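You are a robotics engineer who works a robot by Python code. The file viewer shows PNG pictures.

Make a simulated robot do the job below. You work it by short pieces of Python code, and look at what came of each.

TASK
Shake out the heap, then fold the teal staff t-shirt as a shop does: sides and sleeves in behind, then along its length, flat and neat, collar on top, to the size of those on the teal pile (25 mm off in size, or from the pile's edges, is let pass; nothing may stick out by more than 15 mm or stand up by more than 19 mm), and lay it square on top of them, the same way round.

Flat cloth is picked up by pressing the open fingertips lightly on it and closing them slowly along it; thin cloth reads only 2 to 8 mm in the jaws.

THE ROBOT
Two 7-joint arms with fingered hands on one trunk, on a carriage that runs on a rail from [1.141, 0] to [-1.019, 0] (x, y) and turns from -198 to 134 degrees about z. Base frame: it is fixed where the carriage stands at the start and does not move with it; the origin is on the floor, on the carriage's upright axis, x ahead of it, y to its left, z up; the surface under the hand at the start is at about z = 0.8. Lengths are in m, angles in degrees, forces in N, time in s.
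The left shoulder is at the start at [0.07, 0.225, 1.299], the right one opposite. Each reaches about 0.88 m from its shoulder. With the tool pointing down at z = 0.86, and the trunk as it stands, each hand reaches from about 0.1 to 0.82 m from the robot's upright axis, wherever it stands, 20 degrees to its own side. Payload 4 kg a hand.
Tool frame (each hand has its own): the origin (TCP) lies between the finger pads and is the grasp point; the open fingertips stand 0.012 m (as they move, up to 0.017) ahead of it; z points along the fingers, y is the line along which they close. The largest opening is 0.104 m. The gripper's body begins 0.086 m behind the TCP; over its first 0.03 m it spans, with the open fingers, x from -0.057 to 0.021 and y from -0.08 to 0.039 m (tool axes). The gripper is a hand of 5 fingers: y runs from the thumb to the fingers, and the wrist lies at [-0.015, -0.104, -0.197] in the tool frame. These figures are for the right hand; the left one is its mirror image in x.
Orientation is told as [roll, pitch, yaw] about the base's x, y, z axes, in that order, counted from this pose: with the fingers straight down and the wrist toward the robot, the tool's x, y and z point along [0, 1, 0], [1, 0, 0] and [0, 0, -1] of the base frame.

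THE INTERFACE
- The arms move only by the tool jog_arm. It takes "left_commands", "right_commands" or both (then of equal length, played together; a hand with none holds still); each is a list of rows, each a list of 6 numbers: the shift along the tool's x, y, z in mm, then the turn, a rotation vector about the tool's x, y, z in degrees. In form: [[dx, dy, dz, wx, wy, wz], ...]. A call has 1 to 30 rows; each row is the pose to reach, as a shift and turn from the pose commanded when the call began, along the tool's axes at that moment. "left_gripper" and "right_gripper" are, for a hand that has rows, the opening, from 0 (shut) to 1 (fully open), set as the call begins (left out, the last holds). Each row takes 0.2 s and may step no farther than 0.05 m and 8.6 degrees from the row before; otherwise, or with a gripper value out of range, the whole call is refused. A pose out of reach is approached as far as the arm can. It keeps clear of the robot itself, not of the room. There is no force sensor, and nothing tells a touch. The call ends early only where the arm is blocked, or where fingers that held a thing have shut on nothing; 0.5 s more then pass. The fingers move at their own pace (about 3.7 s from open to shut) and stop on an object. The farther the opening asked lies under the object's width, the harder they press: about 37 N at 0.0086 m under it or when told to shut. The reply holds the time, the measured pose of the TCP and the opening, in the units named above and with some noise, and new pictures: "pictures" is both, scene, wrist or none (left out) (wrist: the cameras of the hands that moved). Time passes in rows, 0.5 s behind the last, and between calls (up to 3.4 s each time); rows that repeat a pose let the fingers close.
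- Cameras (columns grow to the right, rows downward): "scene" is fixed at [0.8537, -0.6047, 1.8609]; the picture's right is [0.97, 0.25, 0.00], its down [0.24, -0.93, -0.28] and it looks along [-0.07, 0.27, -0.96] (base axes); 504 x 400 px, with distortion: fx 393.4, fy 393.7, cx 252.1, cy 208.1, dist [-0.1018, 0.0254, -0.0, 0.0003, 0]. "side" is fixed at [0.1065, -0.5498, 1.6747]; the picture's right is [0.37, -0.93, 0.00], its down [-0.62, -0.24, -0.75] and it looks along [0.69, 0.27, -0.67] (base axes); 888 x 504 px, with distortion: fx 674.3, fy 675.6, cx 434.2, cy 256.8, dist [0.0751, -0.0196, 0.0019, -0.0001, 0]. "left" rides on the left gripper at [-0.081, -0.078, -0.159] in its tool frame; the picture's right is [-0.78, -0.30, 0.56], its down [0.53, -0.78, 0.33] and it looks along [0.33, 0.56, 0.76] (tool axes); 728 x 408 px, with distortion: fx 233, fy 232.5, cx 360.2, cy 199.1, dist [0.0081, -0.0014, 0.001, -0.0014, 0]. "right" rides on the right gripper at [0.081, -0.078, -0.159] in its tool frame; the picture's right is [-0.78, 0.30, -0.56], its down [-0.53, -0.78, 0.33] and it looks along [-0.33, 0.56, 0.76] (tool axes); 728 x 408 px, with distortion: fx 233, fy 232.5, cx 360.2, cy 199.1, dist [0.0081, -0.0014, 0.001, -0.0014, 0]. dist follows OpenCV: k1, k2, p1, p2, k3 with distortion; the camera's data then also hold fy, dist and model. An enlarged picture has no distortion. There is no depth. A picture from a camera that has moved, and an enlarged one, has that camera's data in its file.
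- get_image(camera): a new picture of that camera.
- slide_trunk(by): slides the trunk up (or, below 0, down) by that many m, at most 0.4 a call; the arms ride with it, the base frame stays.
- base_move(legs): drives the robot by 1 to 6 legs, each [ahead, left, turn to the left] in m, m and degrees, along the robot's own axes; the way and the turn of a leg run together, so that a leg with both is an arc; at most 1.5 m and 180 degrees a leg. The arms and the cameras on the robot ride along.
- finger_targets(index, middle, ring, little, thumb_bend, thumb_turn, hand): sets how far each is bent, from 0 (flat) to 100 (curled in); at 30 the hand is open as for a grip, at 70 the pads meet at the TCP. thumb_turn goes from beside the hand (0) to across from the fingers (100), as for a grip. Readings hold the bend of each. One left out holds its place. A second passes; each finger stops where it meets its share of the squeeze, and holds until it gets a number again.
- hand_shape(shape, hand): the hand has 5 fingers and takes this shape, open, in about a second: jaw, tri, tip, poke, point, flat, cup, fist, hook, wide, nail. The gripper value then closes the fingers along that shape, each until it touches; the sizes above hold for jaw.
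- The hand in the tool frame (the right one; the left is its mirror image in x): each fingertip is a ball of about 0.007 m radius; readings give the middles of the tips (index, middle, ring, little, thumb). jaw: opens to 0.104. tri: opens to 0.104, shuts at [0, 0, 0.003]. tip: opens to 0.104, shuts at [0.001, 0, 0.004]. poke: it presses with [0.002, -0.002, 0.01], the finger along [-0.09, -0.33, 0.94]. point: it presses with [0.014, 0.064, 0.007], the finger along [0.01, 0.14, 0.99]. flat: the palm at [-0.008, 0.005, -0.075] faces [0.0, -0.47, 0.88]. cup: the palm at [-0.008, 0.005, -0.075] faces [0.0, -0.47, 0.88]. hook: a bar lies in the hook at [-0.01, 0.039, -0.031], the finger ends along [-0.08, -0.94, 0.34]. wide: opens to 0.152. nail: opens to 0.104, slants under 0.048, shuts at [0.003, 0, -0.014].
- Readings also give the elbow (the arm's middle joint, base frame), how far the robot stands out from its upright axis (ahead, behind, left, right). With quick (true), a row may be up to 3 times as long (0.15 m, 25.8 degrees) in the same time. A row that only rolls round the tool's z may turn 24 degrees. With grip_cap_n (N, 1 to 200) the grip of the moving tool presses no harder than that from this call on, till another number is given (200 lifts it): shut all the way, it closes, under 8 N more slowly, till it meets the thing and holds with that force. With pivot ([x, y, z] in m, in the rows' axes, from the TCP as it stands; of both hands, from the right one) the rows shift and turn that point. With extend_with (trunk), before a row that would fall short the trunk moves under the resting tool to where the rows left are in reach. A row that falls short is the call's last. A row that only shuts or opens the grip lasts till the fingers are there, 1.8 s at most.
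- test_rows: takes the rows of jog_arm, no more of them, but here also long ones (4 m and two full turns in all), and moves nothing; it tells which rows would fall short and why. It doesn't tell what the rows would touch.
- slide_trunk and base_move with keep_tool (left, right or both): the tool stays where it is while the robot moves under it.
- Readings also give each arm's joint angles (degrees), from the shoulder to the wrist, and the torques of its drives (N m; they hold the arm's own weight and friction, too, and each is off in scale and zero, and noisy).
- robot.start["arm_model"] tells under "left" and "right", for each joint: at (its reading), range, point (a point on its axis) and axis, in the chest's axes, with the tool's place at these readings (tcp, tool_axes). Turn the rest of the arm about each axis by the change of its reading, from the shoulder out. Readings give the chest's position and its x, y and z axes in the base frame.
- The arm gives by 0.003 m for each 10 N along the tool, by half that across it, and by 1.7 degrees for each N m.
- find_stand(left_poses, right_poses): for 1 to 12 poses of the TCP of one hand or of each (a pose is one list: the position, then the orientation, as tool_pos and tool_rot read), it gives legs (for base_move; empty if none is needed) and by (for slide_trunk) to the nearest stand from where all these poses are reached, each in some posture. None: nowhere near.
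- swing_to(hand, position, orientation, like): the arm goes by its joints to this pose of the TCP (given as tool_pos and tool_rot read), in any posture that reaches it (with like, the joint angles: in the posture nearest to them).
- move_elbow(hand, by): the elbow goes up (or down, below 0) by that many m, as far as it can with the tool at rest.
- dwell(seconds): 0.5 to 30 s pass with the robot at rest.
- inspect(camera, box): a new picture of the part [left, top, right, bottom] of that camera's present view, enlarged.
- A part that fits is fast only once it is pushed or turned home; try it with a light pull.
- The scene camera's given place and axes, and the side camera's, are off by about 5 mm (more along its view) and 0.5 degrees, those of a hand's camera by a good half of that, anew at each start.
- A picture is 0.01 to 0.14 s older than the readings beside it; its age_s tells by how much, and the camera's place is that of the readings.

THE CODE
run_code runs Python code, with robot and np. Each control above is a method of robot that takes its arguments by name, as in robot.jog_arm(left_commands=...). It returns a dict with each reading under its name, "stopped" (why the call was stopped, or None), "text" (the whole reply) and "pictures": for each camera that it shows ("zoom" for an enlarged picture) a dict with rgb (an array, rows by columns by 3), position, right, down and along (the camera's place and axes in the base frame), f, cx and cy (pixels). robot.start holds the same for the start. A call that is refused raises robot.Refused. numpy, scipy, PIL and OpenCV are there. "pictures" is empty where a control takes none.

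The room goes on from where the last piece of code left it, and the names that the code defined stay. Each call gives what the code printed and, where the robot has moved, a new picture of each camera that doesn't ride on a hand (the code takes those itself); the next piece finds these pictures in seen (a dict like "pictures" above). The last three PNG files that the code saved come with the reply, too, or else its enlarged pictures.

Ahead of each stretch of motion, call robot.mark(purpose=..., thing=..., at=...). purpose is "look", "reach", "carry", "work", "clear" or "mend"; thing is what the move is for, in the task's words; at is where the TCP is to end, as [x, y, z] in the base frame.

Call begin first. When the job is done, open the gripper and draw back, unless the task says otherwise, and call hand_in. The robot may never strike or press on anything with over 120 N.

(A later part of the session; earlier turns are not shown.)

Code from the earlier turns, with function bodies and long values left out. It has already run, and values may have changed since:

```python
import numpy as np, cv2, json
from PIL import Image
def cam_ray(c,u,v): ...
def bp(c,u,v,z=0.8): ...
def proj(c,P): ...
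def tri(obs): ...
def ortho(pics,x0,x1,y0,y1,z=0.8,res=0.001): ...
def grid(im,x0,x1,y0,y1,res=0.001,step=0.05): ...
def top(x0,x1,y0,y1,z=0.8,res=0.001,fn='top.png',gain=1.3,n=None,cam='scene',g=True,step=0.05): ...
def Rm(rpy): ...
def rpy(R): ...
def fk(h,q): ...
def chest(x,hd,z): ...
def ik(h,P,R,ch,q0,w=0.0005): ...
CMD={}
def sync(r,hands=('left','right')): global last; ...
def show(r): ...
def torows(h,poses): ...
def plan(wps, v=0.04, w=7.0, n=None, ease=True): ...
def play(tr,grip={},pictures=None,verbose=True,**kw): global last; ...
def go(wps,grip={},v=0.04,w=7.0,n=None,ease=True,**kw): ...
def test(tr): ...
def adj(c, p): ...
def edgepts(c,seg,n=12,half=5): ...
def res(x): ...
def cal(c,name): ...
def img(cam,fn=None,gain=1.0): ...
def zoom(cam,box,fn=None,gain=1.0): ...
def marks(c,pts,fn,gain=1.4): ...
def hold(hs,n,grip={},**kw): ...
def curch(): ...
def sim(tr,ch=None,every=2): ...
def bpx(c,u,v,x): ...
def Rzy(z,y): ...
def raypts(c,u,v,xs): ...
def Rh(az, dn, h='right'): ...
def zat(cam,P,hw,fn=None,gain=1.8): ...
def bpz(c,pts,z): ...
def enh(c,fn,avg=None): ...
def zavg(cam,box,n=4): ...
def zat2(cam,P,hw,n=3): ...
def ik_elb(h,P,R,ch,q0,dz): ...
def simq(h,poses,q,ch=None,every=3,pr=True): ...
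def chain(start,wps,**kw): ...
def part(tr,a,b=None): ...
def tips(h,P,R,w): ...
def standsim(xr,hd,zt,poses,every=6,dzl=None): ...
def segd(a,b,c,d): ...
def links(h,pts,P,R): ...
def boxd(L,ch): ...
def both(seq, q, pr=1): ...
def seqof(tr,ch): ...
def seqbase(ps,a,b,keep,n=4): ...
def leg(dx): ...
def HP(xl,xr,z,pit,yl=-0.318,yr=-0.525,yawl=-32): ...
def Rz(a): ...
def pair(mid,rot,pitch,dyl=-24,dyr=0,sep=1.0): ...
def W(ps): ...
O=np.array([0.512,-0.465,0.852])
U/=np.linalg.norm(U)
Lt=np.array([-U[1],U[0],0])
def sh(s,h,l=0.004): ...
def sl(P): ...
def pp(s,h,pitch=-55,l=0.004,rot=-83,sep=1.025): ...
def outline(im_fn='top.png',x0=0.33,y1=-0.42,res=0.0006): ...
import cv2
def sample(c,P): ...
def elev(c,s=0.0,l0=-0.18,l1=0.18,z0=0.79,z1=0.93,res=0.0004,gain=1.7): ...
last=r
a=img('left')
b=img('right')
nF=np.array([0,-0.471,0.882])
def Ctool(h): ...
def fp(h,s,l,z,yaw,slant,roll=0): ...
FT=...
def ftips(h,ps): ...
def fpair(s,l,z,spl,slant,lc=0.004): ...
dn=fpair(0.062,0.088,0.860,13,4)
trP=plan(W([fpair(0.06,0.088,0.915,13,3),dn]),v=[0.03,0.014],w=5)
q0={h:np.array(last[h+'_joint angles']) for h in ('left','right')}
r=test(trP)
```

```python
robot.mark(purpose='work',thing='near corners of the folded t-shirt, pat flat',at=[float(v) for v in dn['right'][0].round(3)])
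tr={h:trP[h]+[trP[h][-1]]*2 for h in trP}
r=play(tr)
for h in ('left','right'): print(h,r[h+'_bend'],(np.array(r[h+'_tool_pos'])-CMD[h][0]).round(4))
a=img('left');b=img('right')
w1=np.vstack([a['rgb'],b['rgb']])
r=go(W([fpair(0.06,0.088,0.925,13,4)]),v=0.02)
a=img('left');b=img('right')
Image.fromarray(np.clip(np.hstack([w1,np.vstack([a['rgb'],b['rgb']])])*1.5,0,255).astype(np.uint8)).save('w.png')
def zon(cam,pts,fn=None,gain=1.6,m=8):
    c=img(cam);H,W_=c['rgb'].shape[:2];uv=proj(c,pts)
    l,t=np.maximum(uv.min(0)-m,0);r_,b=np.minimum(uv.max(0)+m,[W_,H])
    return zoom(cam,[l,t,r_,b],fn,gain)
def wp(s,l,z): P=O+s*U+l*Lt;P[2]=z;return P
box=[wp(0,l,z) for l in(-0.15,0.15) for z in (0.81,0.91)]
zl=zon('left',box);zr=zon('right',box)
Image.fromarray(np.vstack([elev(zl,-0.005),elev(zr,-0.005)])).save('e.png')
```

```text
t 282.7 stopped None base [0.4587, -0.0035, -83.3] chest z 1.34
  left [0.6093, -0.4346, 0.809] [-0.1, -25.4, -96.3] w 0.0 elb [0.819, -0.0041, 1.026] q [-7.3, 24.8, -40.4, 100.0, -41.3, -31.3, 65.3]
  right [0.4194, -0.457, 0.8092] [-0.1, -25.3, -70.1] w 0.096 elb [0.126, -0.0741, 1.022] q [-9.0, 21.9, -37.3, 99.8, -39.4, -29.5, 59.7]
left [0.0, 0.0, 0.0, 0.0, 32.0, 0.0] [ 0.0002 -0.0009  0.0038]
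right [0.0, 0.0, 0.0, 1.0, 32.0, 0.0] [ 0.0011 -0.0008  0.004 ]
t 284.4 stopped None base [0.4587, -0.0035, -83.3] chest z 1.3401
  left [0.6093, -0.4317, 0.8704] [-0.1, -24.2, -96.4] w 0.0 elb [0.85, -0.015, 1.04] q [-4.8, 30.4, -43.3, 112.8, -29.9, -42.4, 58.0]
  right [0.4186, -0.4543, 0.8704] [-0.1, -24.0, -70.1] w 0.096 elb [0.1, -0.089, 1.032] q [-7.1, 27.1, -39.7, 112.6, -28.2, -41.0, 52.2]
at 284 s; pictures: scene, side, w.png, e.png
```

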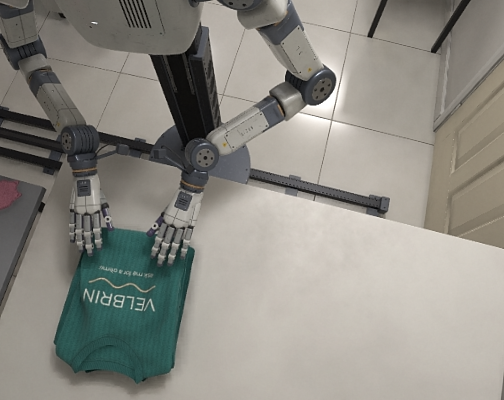

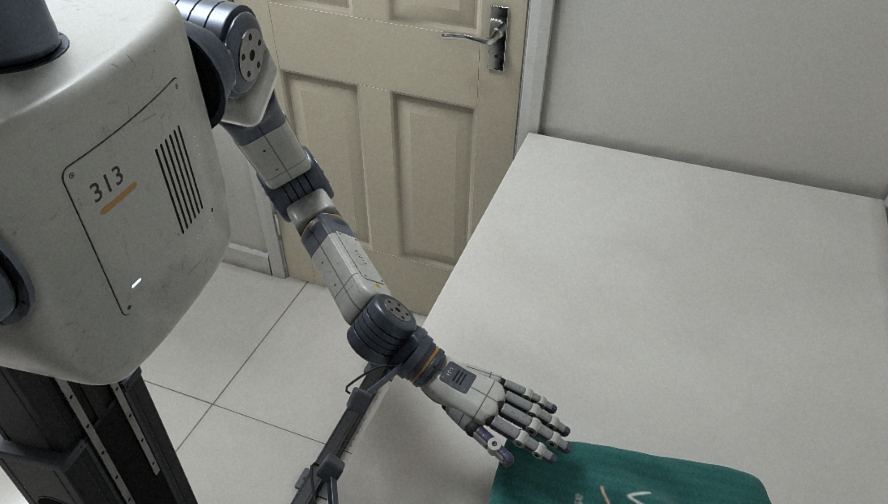

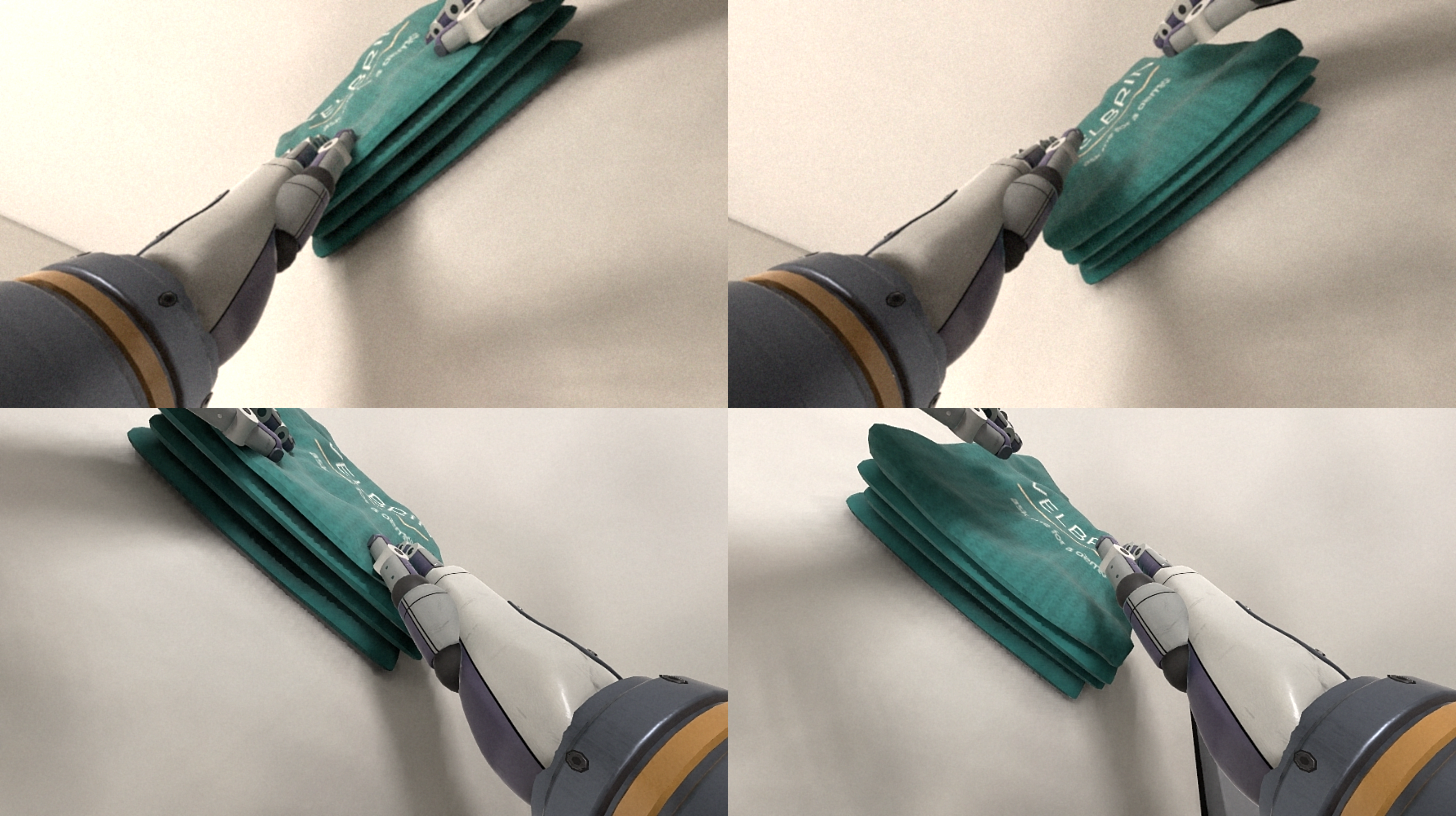

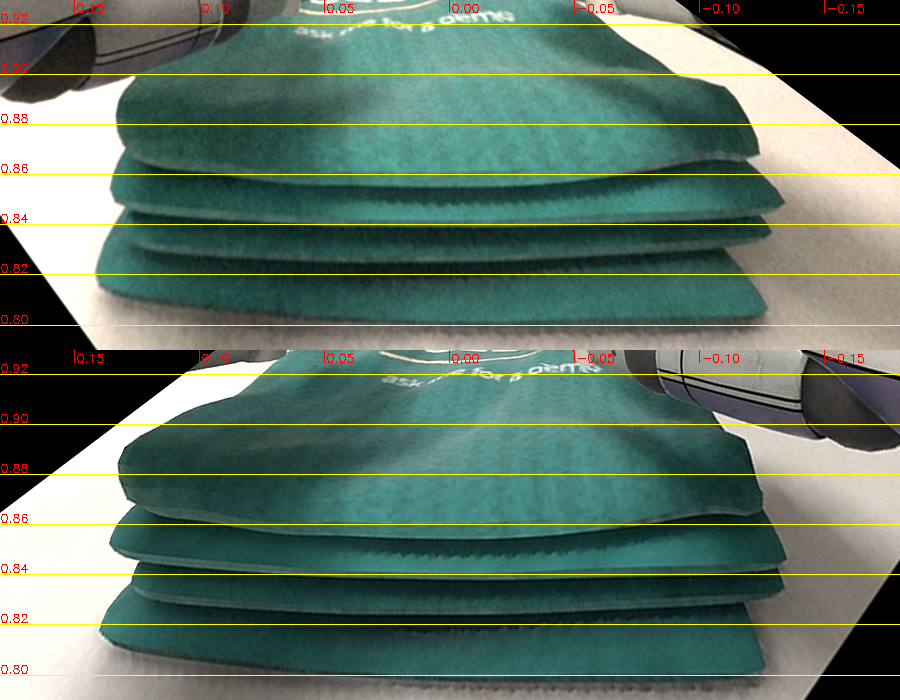

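```python
a=img('left','z1.png',1.4);b=img('right','z2.png',1.3)
print(a['position'],b['position'])
for cz in (1.34,1.24):
  for yaw in (-35,-22):
    print('--',cz,yaw)
    ps={'left':fp('left',0.275,0.095,0.87,-92,5),'right':fp('right',0.262,-0.19,0.87,yaw,10)}
    t=plan(W([ps]),v=0.03,w=6);ch=chest(0.4587,-83.3,cz)
    q=both(seqof(t,ch),{h:np.array(last[h+'_joint angles']) for h in ps},100);print(q['right'].round(0));ftips('right',ps['right']);print(ps['right'][0]+ps['right'][1]@FT['right'][-1])
```

```text
[ 0.54331435 -0.28351436  0.98407255] [ 0.45128216 -0.3011381   0.9824506 ]
-- 1.34 -35
0 x0.46  l [ 0.61 -0.44  0.87] e0.000 elb[ 0.85 -0.02  1.04] body0.13 q4 111 q6 -42| r [ 0.41 -0.47  0.87] e0.000 elb[ 0.09 -0.1   1.04] body0.13 q4 111 q6 -39| arms0.06
10 x0.46  l [ 0.63 -0.64  0.82] e0.000 elb[ 0.78 -0.19  1.04] body0.15 q4 66 q6 -28| r [ 0.29 -0.69  0.82] e0.000 elb[ 0.11 -0.37  1.19] body0.24 q4 39 q6 33| arms0.27
[  61.   32. -112.   39.   12.   33.   65.]
idx [ 0.243 -0.178] 0.878 | mid [ 0.268 -0.184] 0.875 | ring [ 0.278 -0.206] 0.877 | lit [ 0.277 -0.239] 0.881 | thumb [ 0.191 -0.192] 0.886 | palm [ 0.19  -0.267] 0.897 | cam [ 0.054 -0.286] 0.951 | wrist [ 0.101 -0.377] 0.979 | 
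[ 0.14925875 -0.60959082  0.97890453]
-- 1.34 -22
0 x0.46  l [ 0.61 -0.44  0.87] e0.000 elb[ 0.85 -0.02  1.04] body0.13 q4 111 q6 -42| r [ 0.41 -0.46  0.87] e0.000 elb[ 0.09 -0.1   1.04] body0.13 q4 111 q6 -39| arms0.06
11 x0.46  l [ 0.63 -0.64  0.82] e0.000 elb[ 0.78 -0.19  1.04] body0.15 q4 66 q6 -28| r [ 0.28 -0.71  0.82] e0.009 elb[ 0.19 -0.38  1.16] body0.19 q4 7 q6 58| arms0.29
[  58.   19. -112.    7.    5.   58.   66.]
idx [ 0.24  -0.182] 0.878 | mid [ 0.266 -0.182] 0.875 | ring [ 0.281 -0.202] 0.877 | lit [ 0.287 -0.234] 0.881 | thumb [ 0.194 -0.207] 0.886 | palm [ 0.209 -0.281] 0.897 | cam [ 0.081 -0.33 ] 0.951 | wrist [ 0.147 -0.409] 0.979 | 
[ 0.12349757 -0.65917221  0.97890453]
-- 1.24 -35
0 x0.46  l [ 0.61 -0.44  0.87] e0.000 elb[ 0.87 -0.05  0.95] body0.07 q4 127 q6 -58| r [ 0.41 -0.47  0.87] e0.000 elb[ 0.07 -0.13  0.95] body0.07 q4 128 q6 -56| arms0.06
10 x0.46  l [ 0.63 -0.64  0.82] e0.000 elb[ 0.81 -0.19  0.96] body0.16 q4 85 q6 -43| r [ 0.29 -0.69  0.82] e0.000 elb[ 0.06 -0.31  1.05] body0.25 q4 63 q6 -39| arms0.27
[ 43.  41. -51.  63. 105. -39. -62.]
idx [ 0.243 -0.178] 0.878 | mid [ 0.268 -0.184] 0.875 | ring [ 0.278 -0.206] 0.877 | lit [ 0.277 -0.239] 0.881 | thumb [ 0.191 -0.192] 0.886 | palm [ 0.19  -0.267] 0.897 | cam [ 0.054 -0.286] 0.951 | wrist [ 0.101 -0.377] 0.979 | 
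[ 0.14925875 -0.60959082  0.97890453]
-- 1.24 -22
0 x0.46  l [ 0.61 -0.44  0.87] e0.000 elb[ 0.87 -0.05  0.95] body0.07 q4 128 q6 -58| r [ 0.41 -0.46  0.87] e0.000 elb[ 0.07 -0.13  0.95] body0.07 q4 128 q6 -55| arms0.06
11 x0.46  l [ 0.63 -0.64  0.82] e0.000 elb[ 0.81 -0.19  0.96] body0.16 q4 85 q6 -43| r [ 0.28 -0.71  0.82] e0.000 elb[ 0.1  -0.35  1.06] body0.23 q4 41 q6 -59| arms0.29
[ 51.  33. -49.  41. 113. -59. -85.]
idx [ 0.24  -0.182] 0.878 | mid [ 0.266 -0.182] 0.875 | ring [ 0.281 -0.202] 0.877 | lit [ 0.287 -0.234] 0.881 | thumb [ 0.194 -0.207] 0.886 | palm [ 0.209 -0.281] 0.897 | cam [ 0.081 -0.33 ] 0.951 | wrist [ 0.147 -0.409] 0.979 | 
[ 0.12349757 -0.65917221  0.97890453]
at 284 s; pictures: z1.png, z2.png
```

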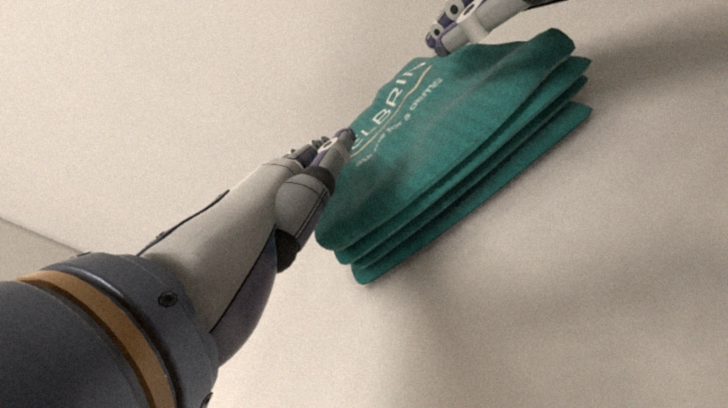

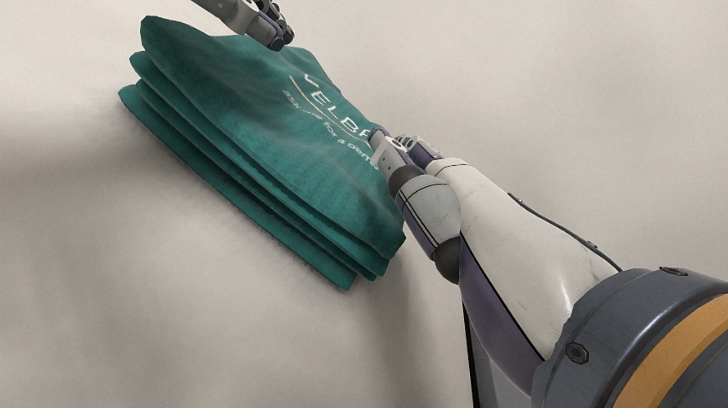

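```python
robot.mark(purpose='reach',thing='hem edge of the folded t-shirt, to tuck it in',at=[0.28,-0.71,0.83])
r=robot.slide_trunk(by=-0.1,keep_tool='both');sync(r);show(r)
pre={'left':fp('left',0.275,0.095,0.925,-92,5),'right':fp('right',0.258,-0.195,0.885,-26,10)}
mid={'left':fp('left',0.17,0.095,0.935,-94,5),'right':fp('right',0.15,-0.165,0.935,-50,7)}
t=plan(W([mid,pre]),v=0.03,w=5.5)
q=both(seqof(t,curch()),{h:np.array(last[h+'_joint angles']) for h in t},3)
r=test(t)
if 'every row is in reach' in r['text']:
    r=play(t)
    box=[wp(s,-0.15,z) for s in(0.0,0.36) for z in (0.81,0.92)]
    zr=zon('right',box,'z1.png',1.6)
    img('left','z2.png',1.6)
```

```text
t 286.6 stopped None base [0.4587, -0.0035, -83.3] chest z 1.2395
  left [0.6097, -0.432, 0.8706] [-0.1, -24.2, -96.4] w 0.096 elb [0.874, -0.042, 0.951] q [0.8, 34.4, -43.2, 129.2, -17.6, -58.3, 49.6]
  right [0.4185, -0.4547, 0.8708] [-0.2, -24.0, -70.1] w 0.096 elb [0.083, -0.122, 0.941] q [-1.3, 31.0, -40.3, 128.9, -16.9, -57.9, 44.9]
0 x0.46  l [ 0.61 -0.44  0.87] e0.000 elb[ 0.87 -0.05  0.95] body0.07 q4 128 q6 -59| r [ 0.41 -0.46  0.87] e0.000 elb[ 0.07 -0.13  0.95] body0.07 q4 129 q6 -56| arms0.07
3 x0.46  l [ 0.62 -0.5   0.88] e0.000 elb[ 0.86 -0.1   0.95] body0.10 q4 120 q6 -59| r [ 0.35 -0.52  0.88] e0.000 elb[-0.01 -0.19  1.03] body0.16 q4 121 q6 -39| arms0.16
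6 x0.46  l [ 0.62 -0.56  0.88] e0.000 elb[ 0.85 -0.15  0.95] body0.14 q4 110 q6 -58| r [ 0.31 -0.59  0.88] e0.000 elb[-0.03 -0.24  1.1 ] body0.25 q4 103 q6 -22| arms0.23
9 x0.46  l [ 0.63 -0.62  0.88] e0.000 elb[ 0.83 -0.19  0.96] body0.16 q4 98 q6 -54| r [ 0.28 -0.66  0.86] e0.000 elb[ 0.03 -0.29  1.06] body0.27 q4 72 q6 -44| arms0.28
11 x0.46  l [ 0.63 -0.64  0.87] e0.000 elb[ 0.82 -0.2   0.97] body0.16 q4 92 q6 -51| r [ 0.28 -0.7   0.84] e0.000 elb[ 0.08 -0.33  1.06] body0.24 q4 53 q6 -54| arms0.29
every row is in reach
left fingertips at the last pose, as now bent (base frame): [[0.618, -0.722, 0.931], [0.64, -0.734, 0.93], [0.662, -0.725, 0.931], [0.685, -0.702, 0.933], [0.59, -0.677, 0.936]]
right fingertips at the last pose, as now bent (base frame): [[0.355, -0.722, 0.892], [0.356, -0.747, 0.891], [0.337, -0.763, 0.891], [0.306, -0.771, 0.895], [0.327, -0.677, 0.9]]
t 289.7 stopped None base [0.4587, -0.0035, -83.3] chest z 1.2404
  left [0.6311, -0.6434, 0.8709] [-0.2, -22.9, -91.8] w 0.096 elb [0.817, -0.2, 0.965] q [29.0, 20.4, -41.1, 92.2, -1.2, -51.2, 41.0]
  right [0.2755, -0.6962, 0.8388] [0.1, -18.2, -26.1] w 0.096 elb [0.071, -0.333, 1.07] q [49.2, 38.7, -52.9, 52.4, 115.1, -51.3, -76.4]
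at 290 s; pictures: scene, side, z1.png, z2.png
```

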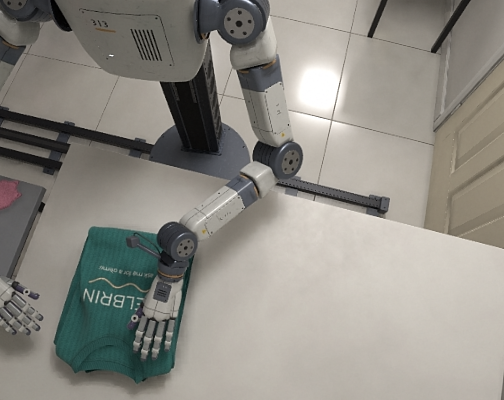

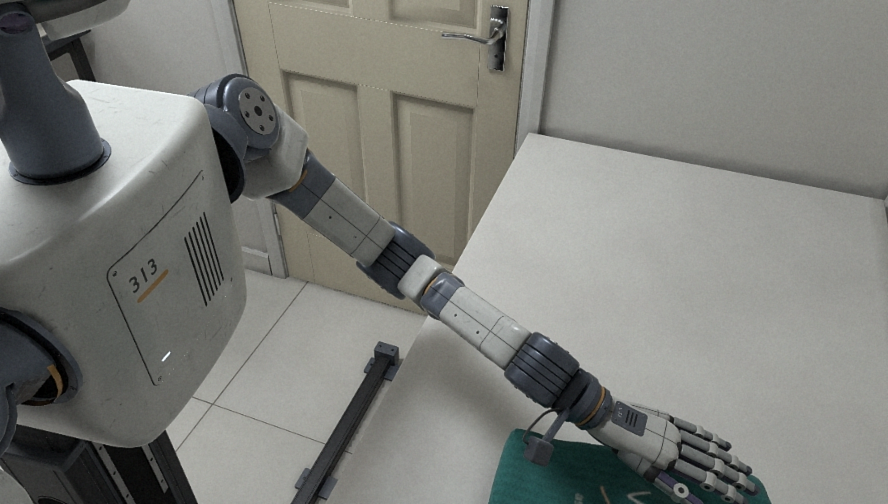

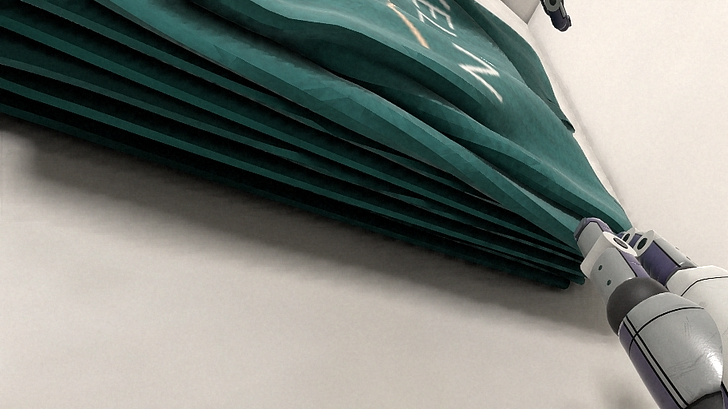

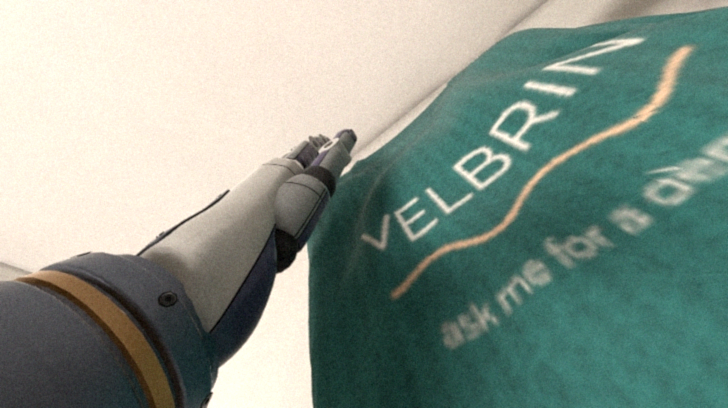

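```python
def elevs(c,l=-0.145,s0=-0.02,s1=0.38,z0=0.79,z1=0.93,res=0.00033,gain=2.4):
    ss=np.arange(s0,s1,res);zs_=np.arange(z1,z0,-res)
    P=O[None,None]*[1,1,0]+l*Lt+ss[None,:,None]*U+zs_[:,None,None]*np.array([0,0,1.])
    im=np.clip(sample(c,P)*gain,0,255).astype(np.uint8).copy()
    for z in np.arange(0.8,z1,0.02):
        v=int((z1-z)/res);cv2.line(im,(0,v),(im.shape[1],v),(255,255,0),1);cv2.putText(im,'%.2f'%z,(0,v-2),0,0.4,(255,0,0),1)
    for s in np.arange(0,s1,0.05):
        u=int((s-s0)/res);cv2.line(im,(u,0),(u,12),(255,0,0),1);cv2.putText(im,'%.2f'%s,(u+2,12),0,0.4,(255,0,0),1)
    return im
full=img('right','z2.png',2.0)
Image.fromarray(np.vstack([elevs(full),elevs(zr)])).save('e.png')
zr2=zon('right',[wp(s,-0.15,z) for s in(0.14,0.36) for z in (0.83,0.91)],'z1.png',2.4)
print(full['position'],sl(full['position']))
```

```text
[ 0.20375506 -0.56971816  0.96400234] [ 0.068 -0.318]
at 290 s; pictures: z2.png, e.png, z1.png
```

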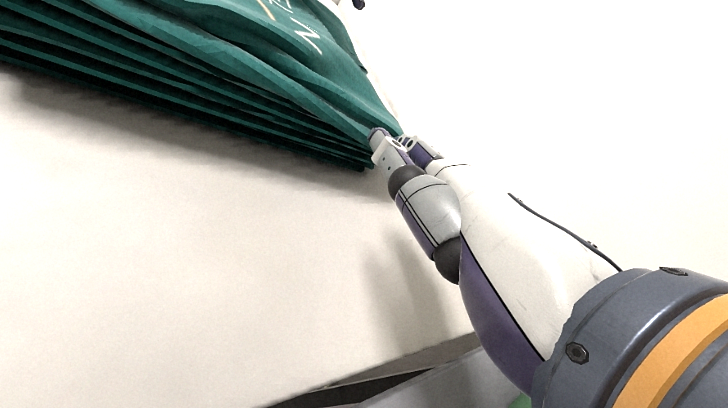

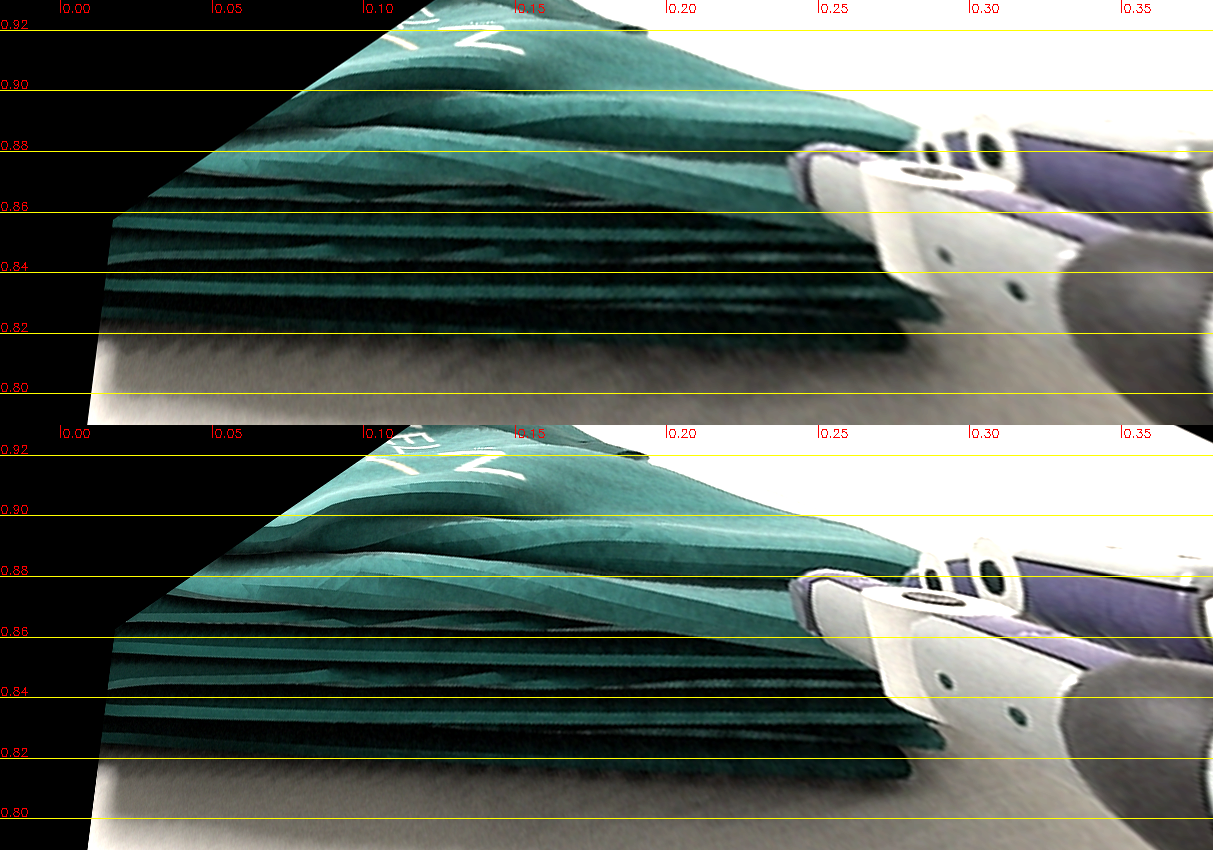

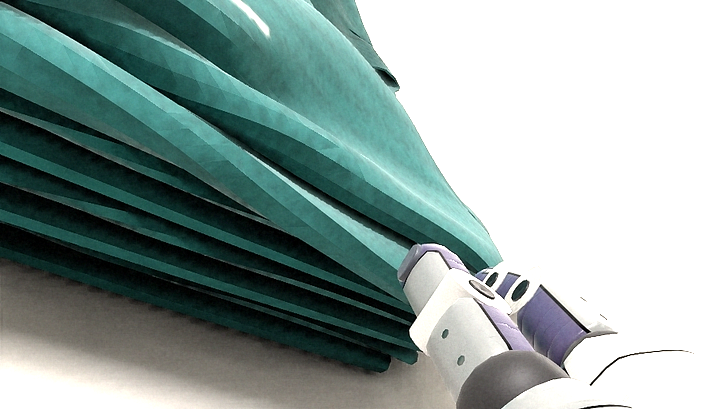

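```python
Lp=fp('left',0.265,0.078,0.868,-92,4)
t=plan({'left':[fp('left',0.268,0.08,0.895,-92,4),Lp,Lp,Lp],
        'right':[fp('right',0.262,-0.178,0.884,-26,7),fp('right',0.262,-0.160,0.870,-26,6),fp('right',0.262,-0.145,0.864,-26,6),fp('right',0.262,-0.110,0.863,-26,6)]},v=[0.018,0.011,0.007,0.007],w=4)
print(len(t['left']));ftips('right',t['right'][-1]);ftips('left',t['left'][-1])
robot.mark(purpose='work',thing='hem edge of the folded t-shirt, tuck it in',at=[float(v) for v in t['right'][-1][0].round(3)])
r=play(t)
for h in ('left','right'): print(h,r[h+'_bend'],(np.array(r[h+'_tool_pos'])-CMD[h][0]).round(4))
full=img('right','z2.png',2.0)
top(0.33,0.75,-0.88,-0.42,z=0.875,res=0.0006,fn='top.png',gain=1.7);outline()
```

```text
14
idx [ 0.241 -0.101] 0.871 | mid [ 0.266 -0.103] 0.869 | ring [ 0.28  -0.124] 0.87 | lit [ 0.284 -0.156] 0.872 | thumb [ 0.192 -0.123] 0.876 | palm [ 0.202 -0.199] 0.882 | cam [ 0.069 -0.242] 0.929 | wrist [ 0.129 -0.326] 0.954 | 
idx [0.257 0.056] 0.876 | mid [0.273 0.077] 0.874 | ring [0.266 0.101] 0.875 | lit [0.245 0.125] 0.876 | thumb [0.208 0.035] 0.879 | palm [0.158 0.092] 0.884 | cam [0.036 0.021] 0.926 | wrist [0.012 0.121] 0.951 | 
t 293.0 stopped None base [0.4587, -0.0035, -83.3] chest z 1.2401
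  left [0.6133, -0.6367, 0.8132] [0.2, -24.1, -92.0] w 0.0 elb [0.794, -0.184, 0.947] q [24.7, 16.8, -42.2, 85.5, -10.9, -43.4, 46.2]
  right [0.3633, -0.6919, 0.8111] [-0.1, -22.6, -26.1] w 0.096 elb [0.108, -0.336, 1.042] q [46.3, 31.4, -53.8, 53.2, 115.2, -42.6, -77.3]
left [0.0, 0.0, 0.0, 0.0, 70.0, 0.0] [0.0005 0.0006 0.    ]
right [0.0, 0.0, 1.0, 0.0, 70.0, 0.0] [0.0001 0.0002 0.0001]
at 293 s; pictures: scene, side, z2.png, top.png
```

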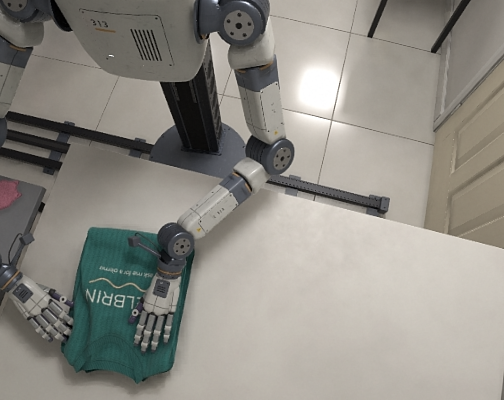

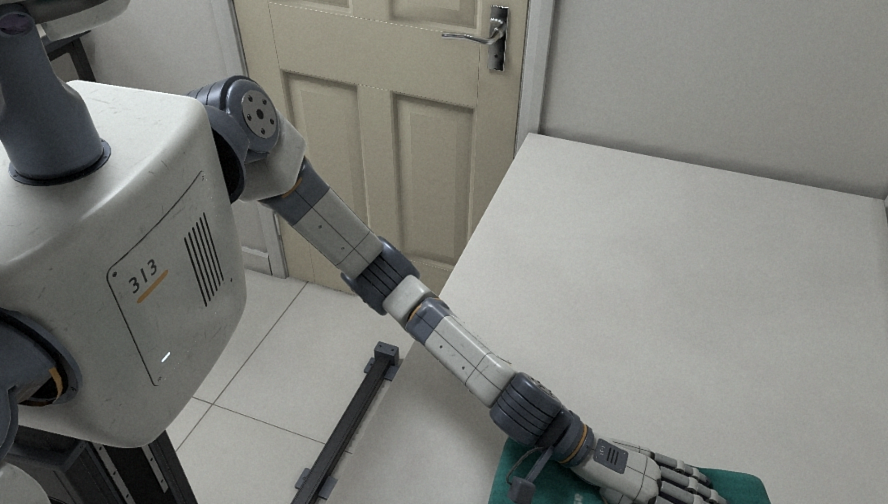

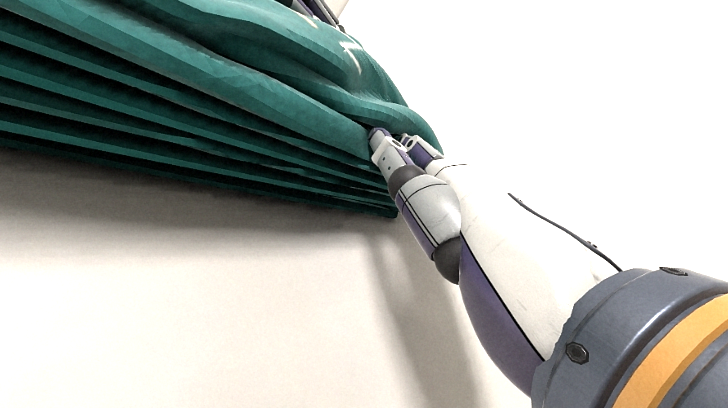

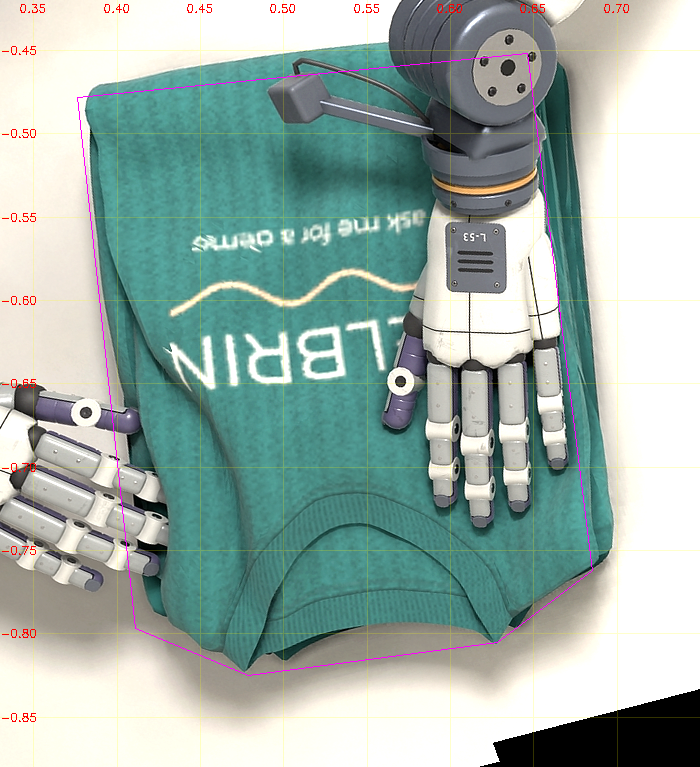

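```python
zoom('scene',[40,295,124,375],'z1.png',2.0)
zoom('right',[250,30,470,225],'z2.png',2.4);
```

```text
at 293 s; pictures: z1.png, z2.png
```

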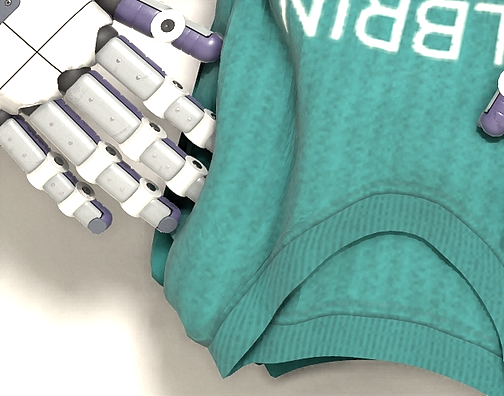

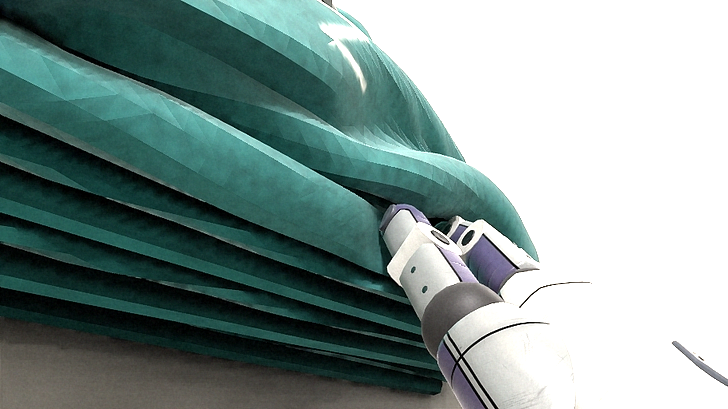

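```python
t=plan({'right':[fp('right',0.262,-0.113,0.879,-26,5),fp('right',0.262,-0.15,0.881,-26,5),fp('right',0.255,-0.2,0.895,-30,6)]},v=[0.007,0.011,0.018],w=4)
robot.mark(purpose='clear',thing='hem edge of the folded t-shirt',at=[float(v) for v in t['right'][-1][0].round(3)])
r=play(t)
full=img('right')
Image.fromarray(elevs(full)).save('e.png')
top(0.33,0.75,-0.88,-0.42,z=0.875,res=0.0006,fn='top.png',gain=1.7);outline()
```

```text
t 295.7 stopped None base [0.4587, -0.0035, -83.3] chest z 1.2394
  left [0.6134, -0.6367, 0.8133] [0.2, -24.2, -92.0] w 0.0 elb [0.795, -0.184, 0.947] q [24.7, 16.9, -42.2, 85.6, -11.0, -43.5, 46.2]
  right [0.2764, -0.6902, 0.8422] [0.0, -22.5, -30.0] w 0.096 elb [0.054, -0.313, 1.061] q [44.7, 41.7, -50.8, 58.8, 118.2, -45.1, -75.7]
at 296 s; pictures: scene, side, e.png, top.png
```

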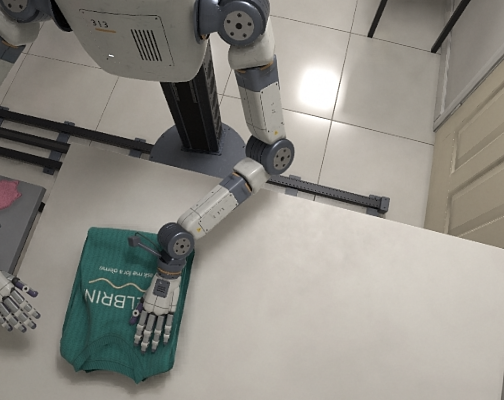

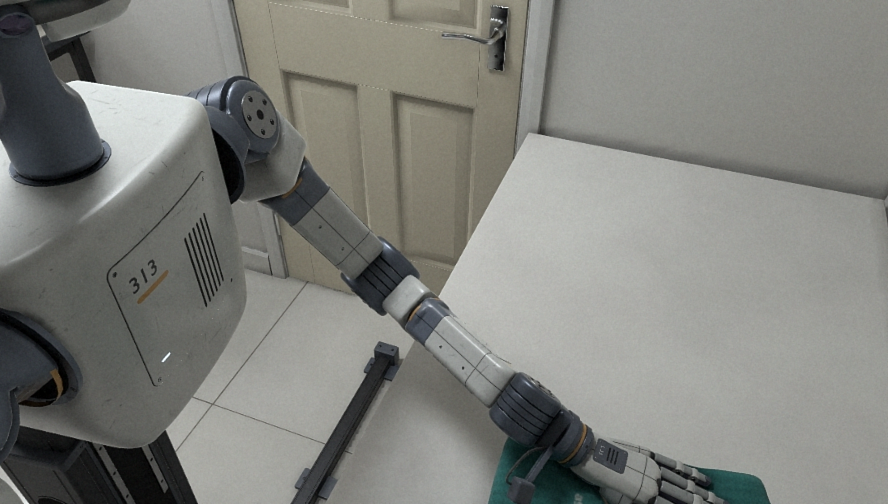

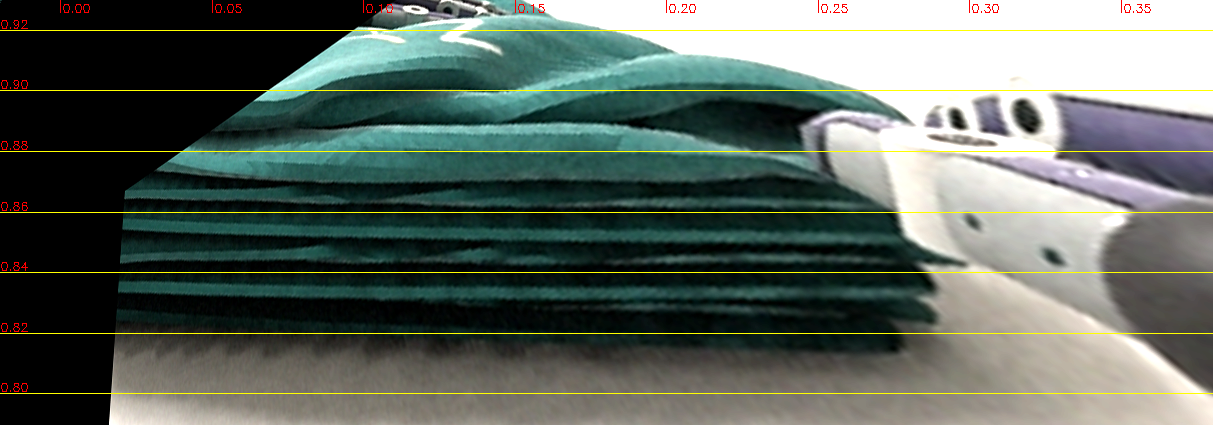

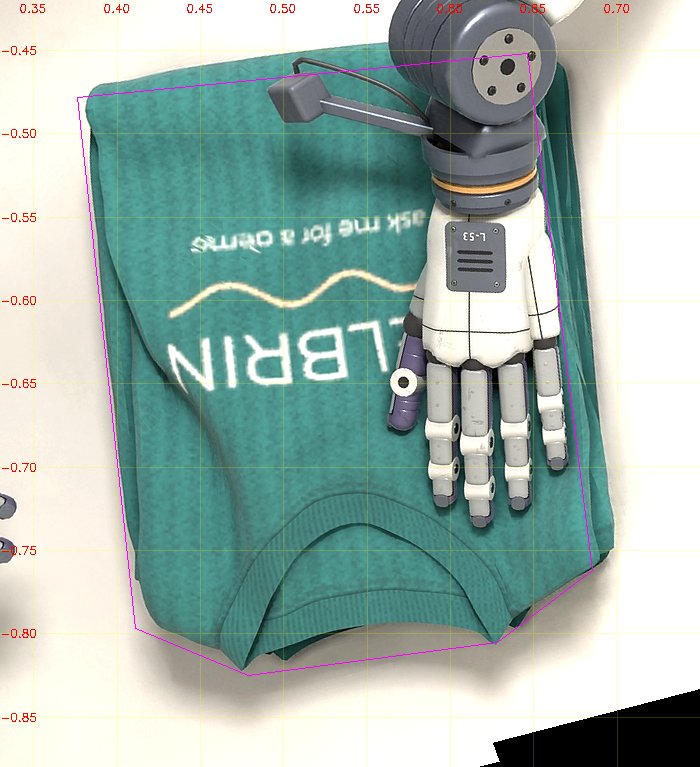

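```python
t=plan({'right':[fp('right',0.22,-0.165,0.925,-34,10),fp('right',0.188,-0.112,0.915,-34,12),fp('right',0.188,-0.108,0.872,-34,12)]},v=[0.025,0.025,0.014],w=4)
t2=chain({'right':t['right'][-1]},{'right':[fp('right',0.188,-0.128,0.872,-34,12)]},v=0.007,w=4)
t={'right':t['right']+t2['right']};ftips('right',t['right'][-1])
robot.mark(purpose='work',thing='ridge in the folded t-shirt, smooth it out',at=[float(v) for v in t['right'][-1][0].round(3)])
r=play(t)
print(r['right_bend'],(np.array(r['right_tool_pos'])-CMD['right'][0]).round(4))
full=img('right','z2.png',2.0)
top(0.33,0.75,-0.88,-0.42,z=0.875,res=0.0006,fn='top.png',gain=1.7);outline()
img('left','z1.png',1.6);
```

```text
idx [ 0.169 -0.116] 0.88 | mid [ 0.194 -0.121] 0.877 | ring [ 0.204 -0.144] 0.879 | lit [ 0.204 -0.176] 0.884 | thumb [ 0.118 -0.13 ] 0.89 | palm [ 0.118 -0.205] 0.902 | cam [-0.017 -0.225] 0.96 | wrist [ 0.033 -0.315] 0.989 | 
t 299.6 stopped None base [0.4588, -0.0035, -83.3] chest z 1.2396
  left [0.6135, -0.6368, 0.8129] [0.2, -24.1, -92.0] w 0.0 elb [0.795, -0.184, 0.947] q [24.8, 16.9, -42.2, 85.5, -10.9, -43.5, 46.1]
  right [0.3396, -0.6082, 0.8282] [0.0, -16.2, -34.1] w 0.096 elb [0.015, -0.291, 1.083] q [45.2, 50.6, -68.3, 86.7, 92.5, -25.1, -35.9]
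[0.0, 0.0, 1.0, 0.0, 70.0, 0.0] [ 0.      0.0004 -0.0008]
at 301 s; pictures: scene, side, z2.png, top.png, z1.png
```

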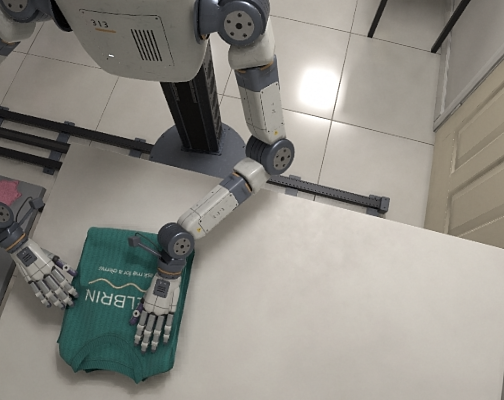

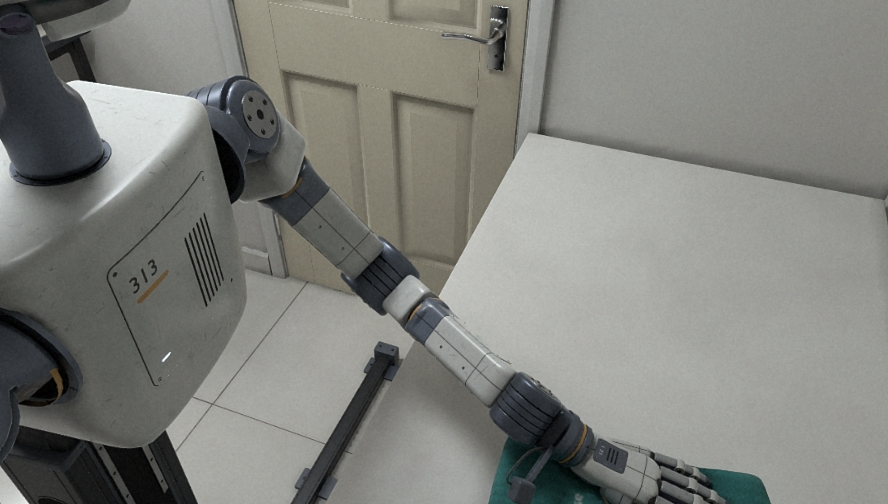

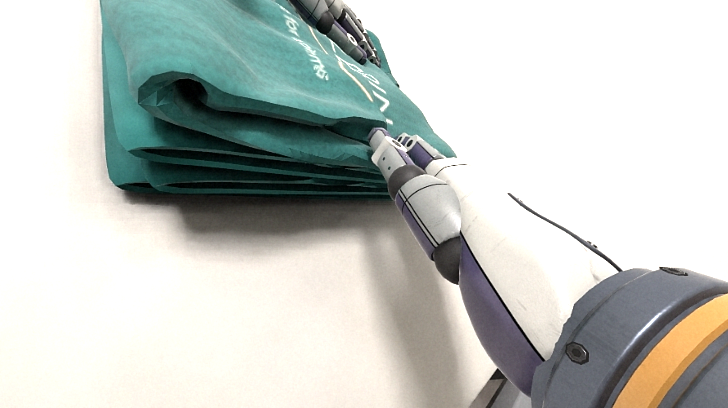

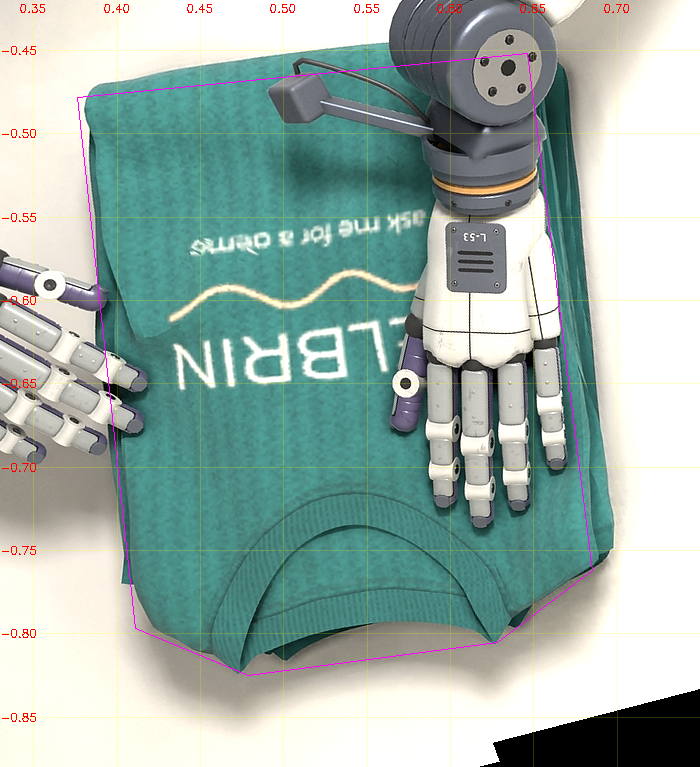

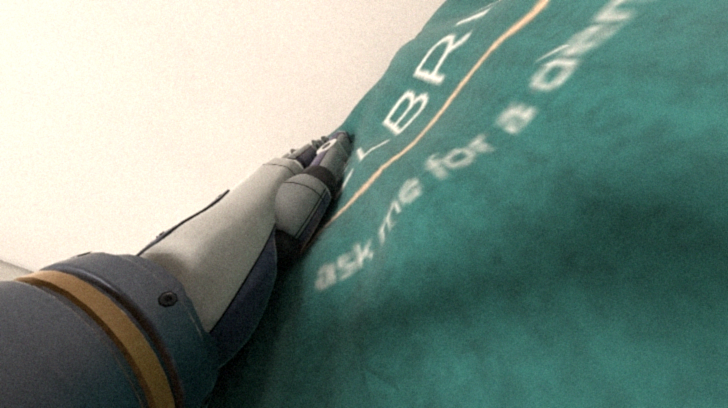

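```python
dn=fp('right',0.095,-0.072,0.868,-48,4);ftips('right',dn)
t=plan({'right':[fp('right',0.186,-0.128,0.90,-34,11),fp('right',0.14,-0.10,0.93,-41,7),fp('right',0.097,-0.074,0.918,-48,4),dn]},v=[0.016,0.025,0.025,0.014],w=4)
t['right']+= [dn]
q=both([(curch(),{'left':CMD['left'],'right':p}) for p in t['right']],{h:np.array(last[h+'_joint angles']) for h in CMD},3)
robot.mark(purpose='work',thing='raised edge of the folded t-shirt, pat flat',at=[float(v) for v in dn[0].round(3)])
r=play(t)
print(r['right_bend'],(np.array(r['right_tool_pos'])-CMD['right'][0]).round(4))
full=img('right','z2.png',2.0)
top(0.33,0.75,-0.88,-0.42,z=0.875,res=0.0006,fn='top.png',gain=1.7);outline()
```

```text
idx [ 0.078 -0.056] 0.876 | mid [ 0.101 -0.067] 0.874 | ring [ 0.106 -0.092] 0.875 | lit [ 0.098 -0.123] 0.876 | thumb [ 0.025 -0.059] 0.879 | palm [ 0.006 -0.132] 0.884 | cam [-0.135 -0.123] 0.926 | wrist [-0.112 -0.224] 0.951 | 
0 x0.46  l [ 0.61 -0.64  0.81] e0.000 elb[ 0.79 -0.18  0.95] body0.15 q4 85 q6 -43| r [ 0.34 -0.61  0.84] e0.000 elb[ 0.01 -0.29  1.09] body0.27 q4 88 q6 -26| arms0.19
3 x0.46  l [ 0.61 -0.64  0.81] e0.000 elb[ 0.79 -0.18  0.95] body0.15 q4 85 q6 -43| r [ 0.36 -0.58  0.87] e0.000 elb[-0.01 -0.27  1.09] body0.24 q4 101 q6 -24| arms0.15
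6 x0.46  l [ 0.61 -0.64  0.81] e0.000 elb[ 0.79 -0.18  0.95] body0.15 q4 85 q6 -43| r [ 0.4  -0.51  0.87] e0.000 elb[ 0.01 -0.2   1.01] body0.16 q4 117 q6 -33| arms0.09
9 x0.46  l [ 0.61 -0.64  0.81] e0.000 elb[ 0.79 -0.18  0.95] body0.15 q4 85 q6 -43| r [ 0.4  -0.5   0.83] e0.000 elb[ 0.03 -0.18  0.99] body0.16 q4 114 q6 -30| arms0.10
12 x0.46  l [ 0.61 -0.64  0.81] e0.000 elb[ 0.79 -0.18  0.95] body0.15 q4 85 q6 -43| r [ 0.4  -0.5   0.81] e0.000 elb[ 0.03 -0.17  0.98] body0.16 q4 111 q6 -27| arms0.12
t 303.8 stopped None base [0.4587, -0.0035, -83.3] chest z 1.239
  left [0.6134, -0.6367, 0.813] [0.2, -24.2, -92.0] w 0.0 elb [0.795, -0.184, 0.946] q [24.8, 16.9, -42.2, 85.7, -10.9, -43.6, 46.1]
  right [0.4057, -0.4992, 0.8136] [0.0, -24.5, -47.9] w 0.096 elb [0.023, -0.187, 0.997] q [12.1, 45.2, -48.0, 111.2, 11.8, -25.9, 30.6]
[0.0, 0.0, 0.0, 0.0, 70.0, 0.0] [0.0008 0.0011 0.0004]
at 304 s; pictures: scene, side, z2.png, top.png
```

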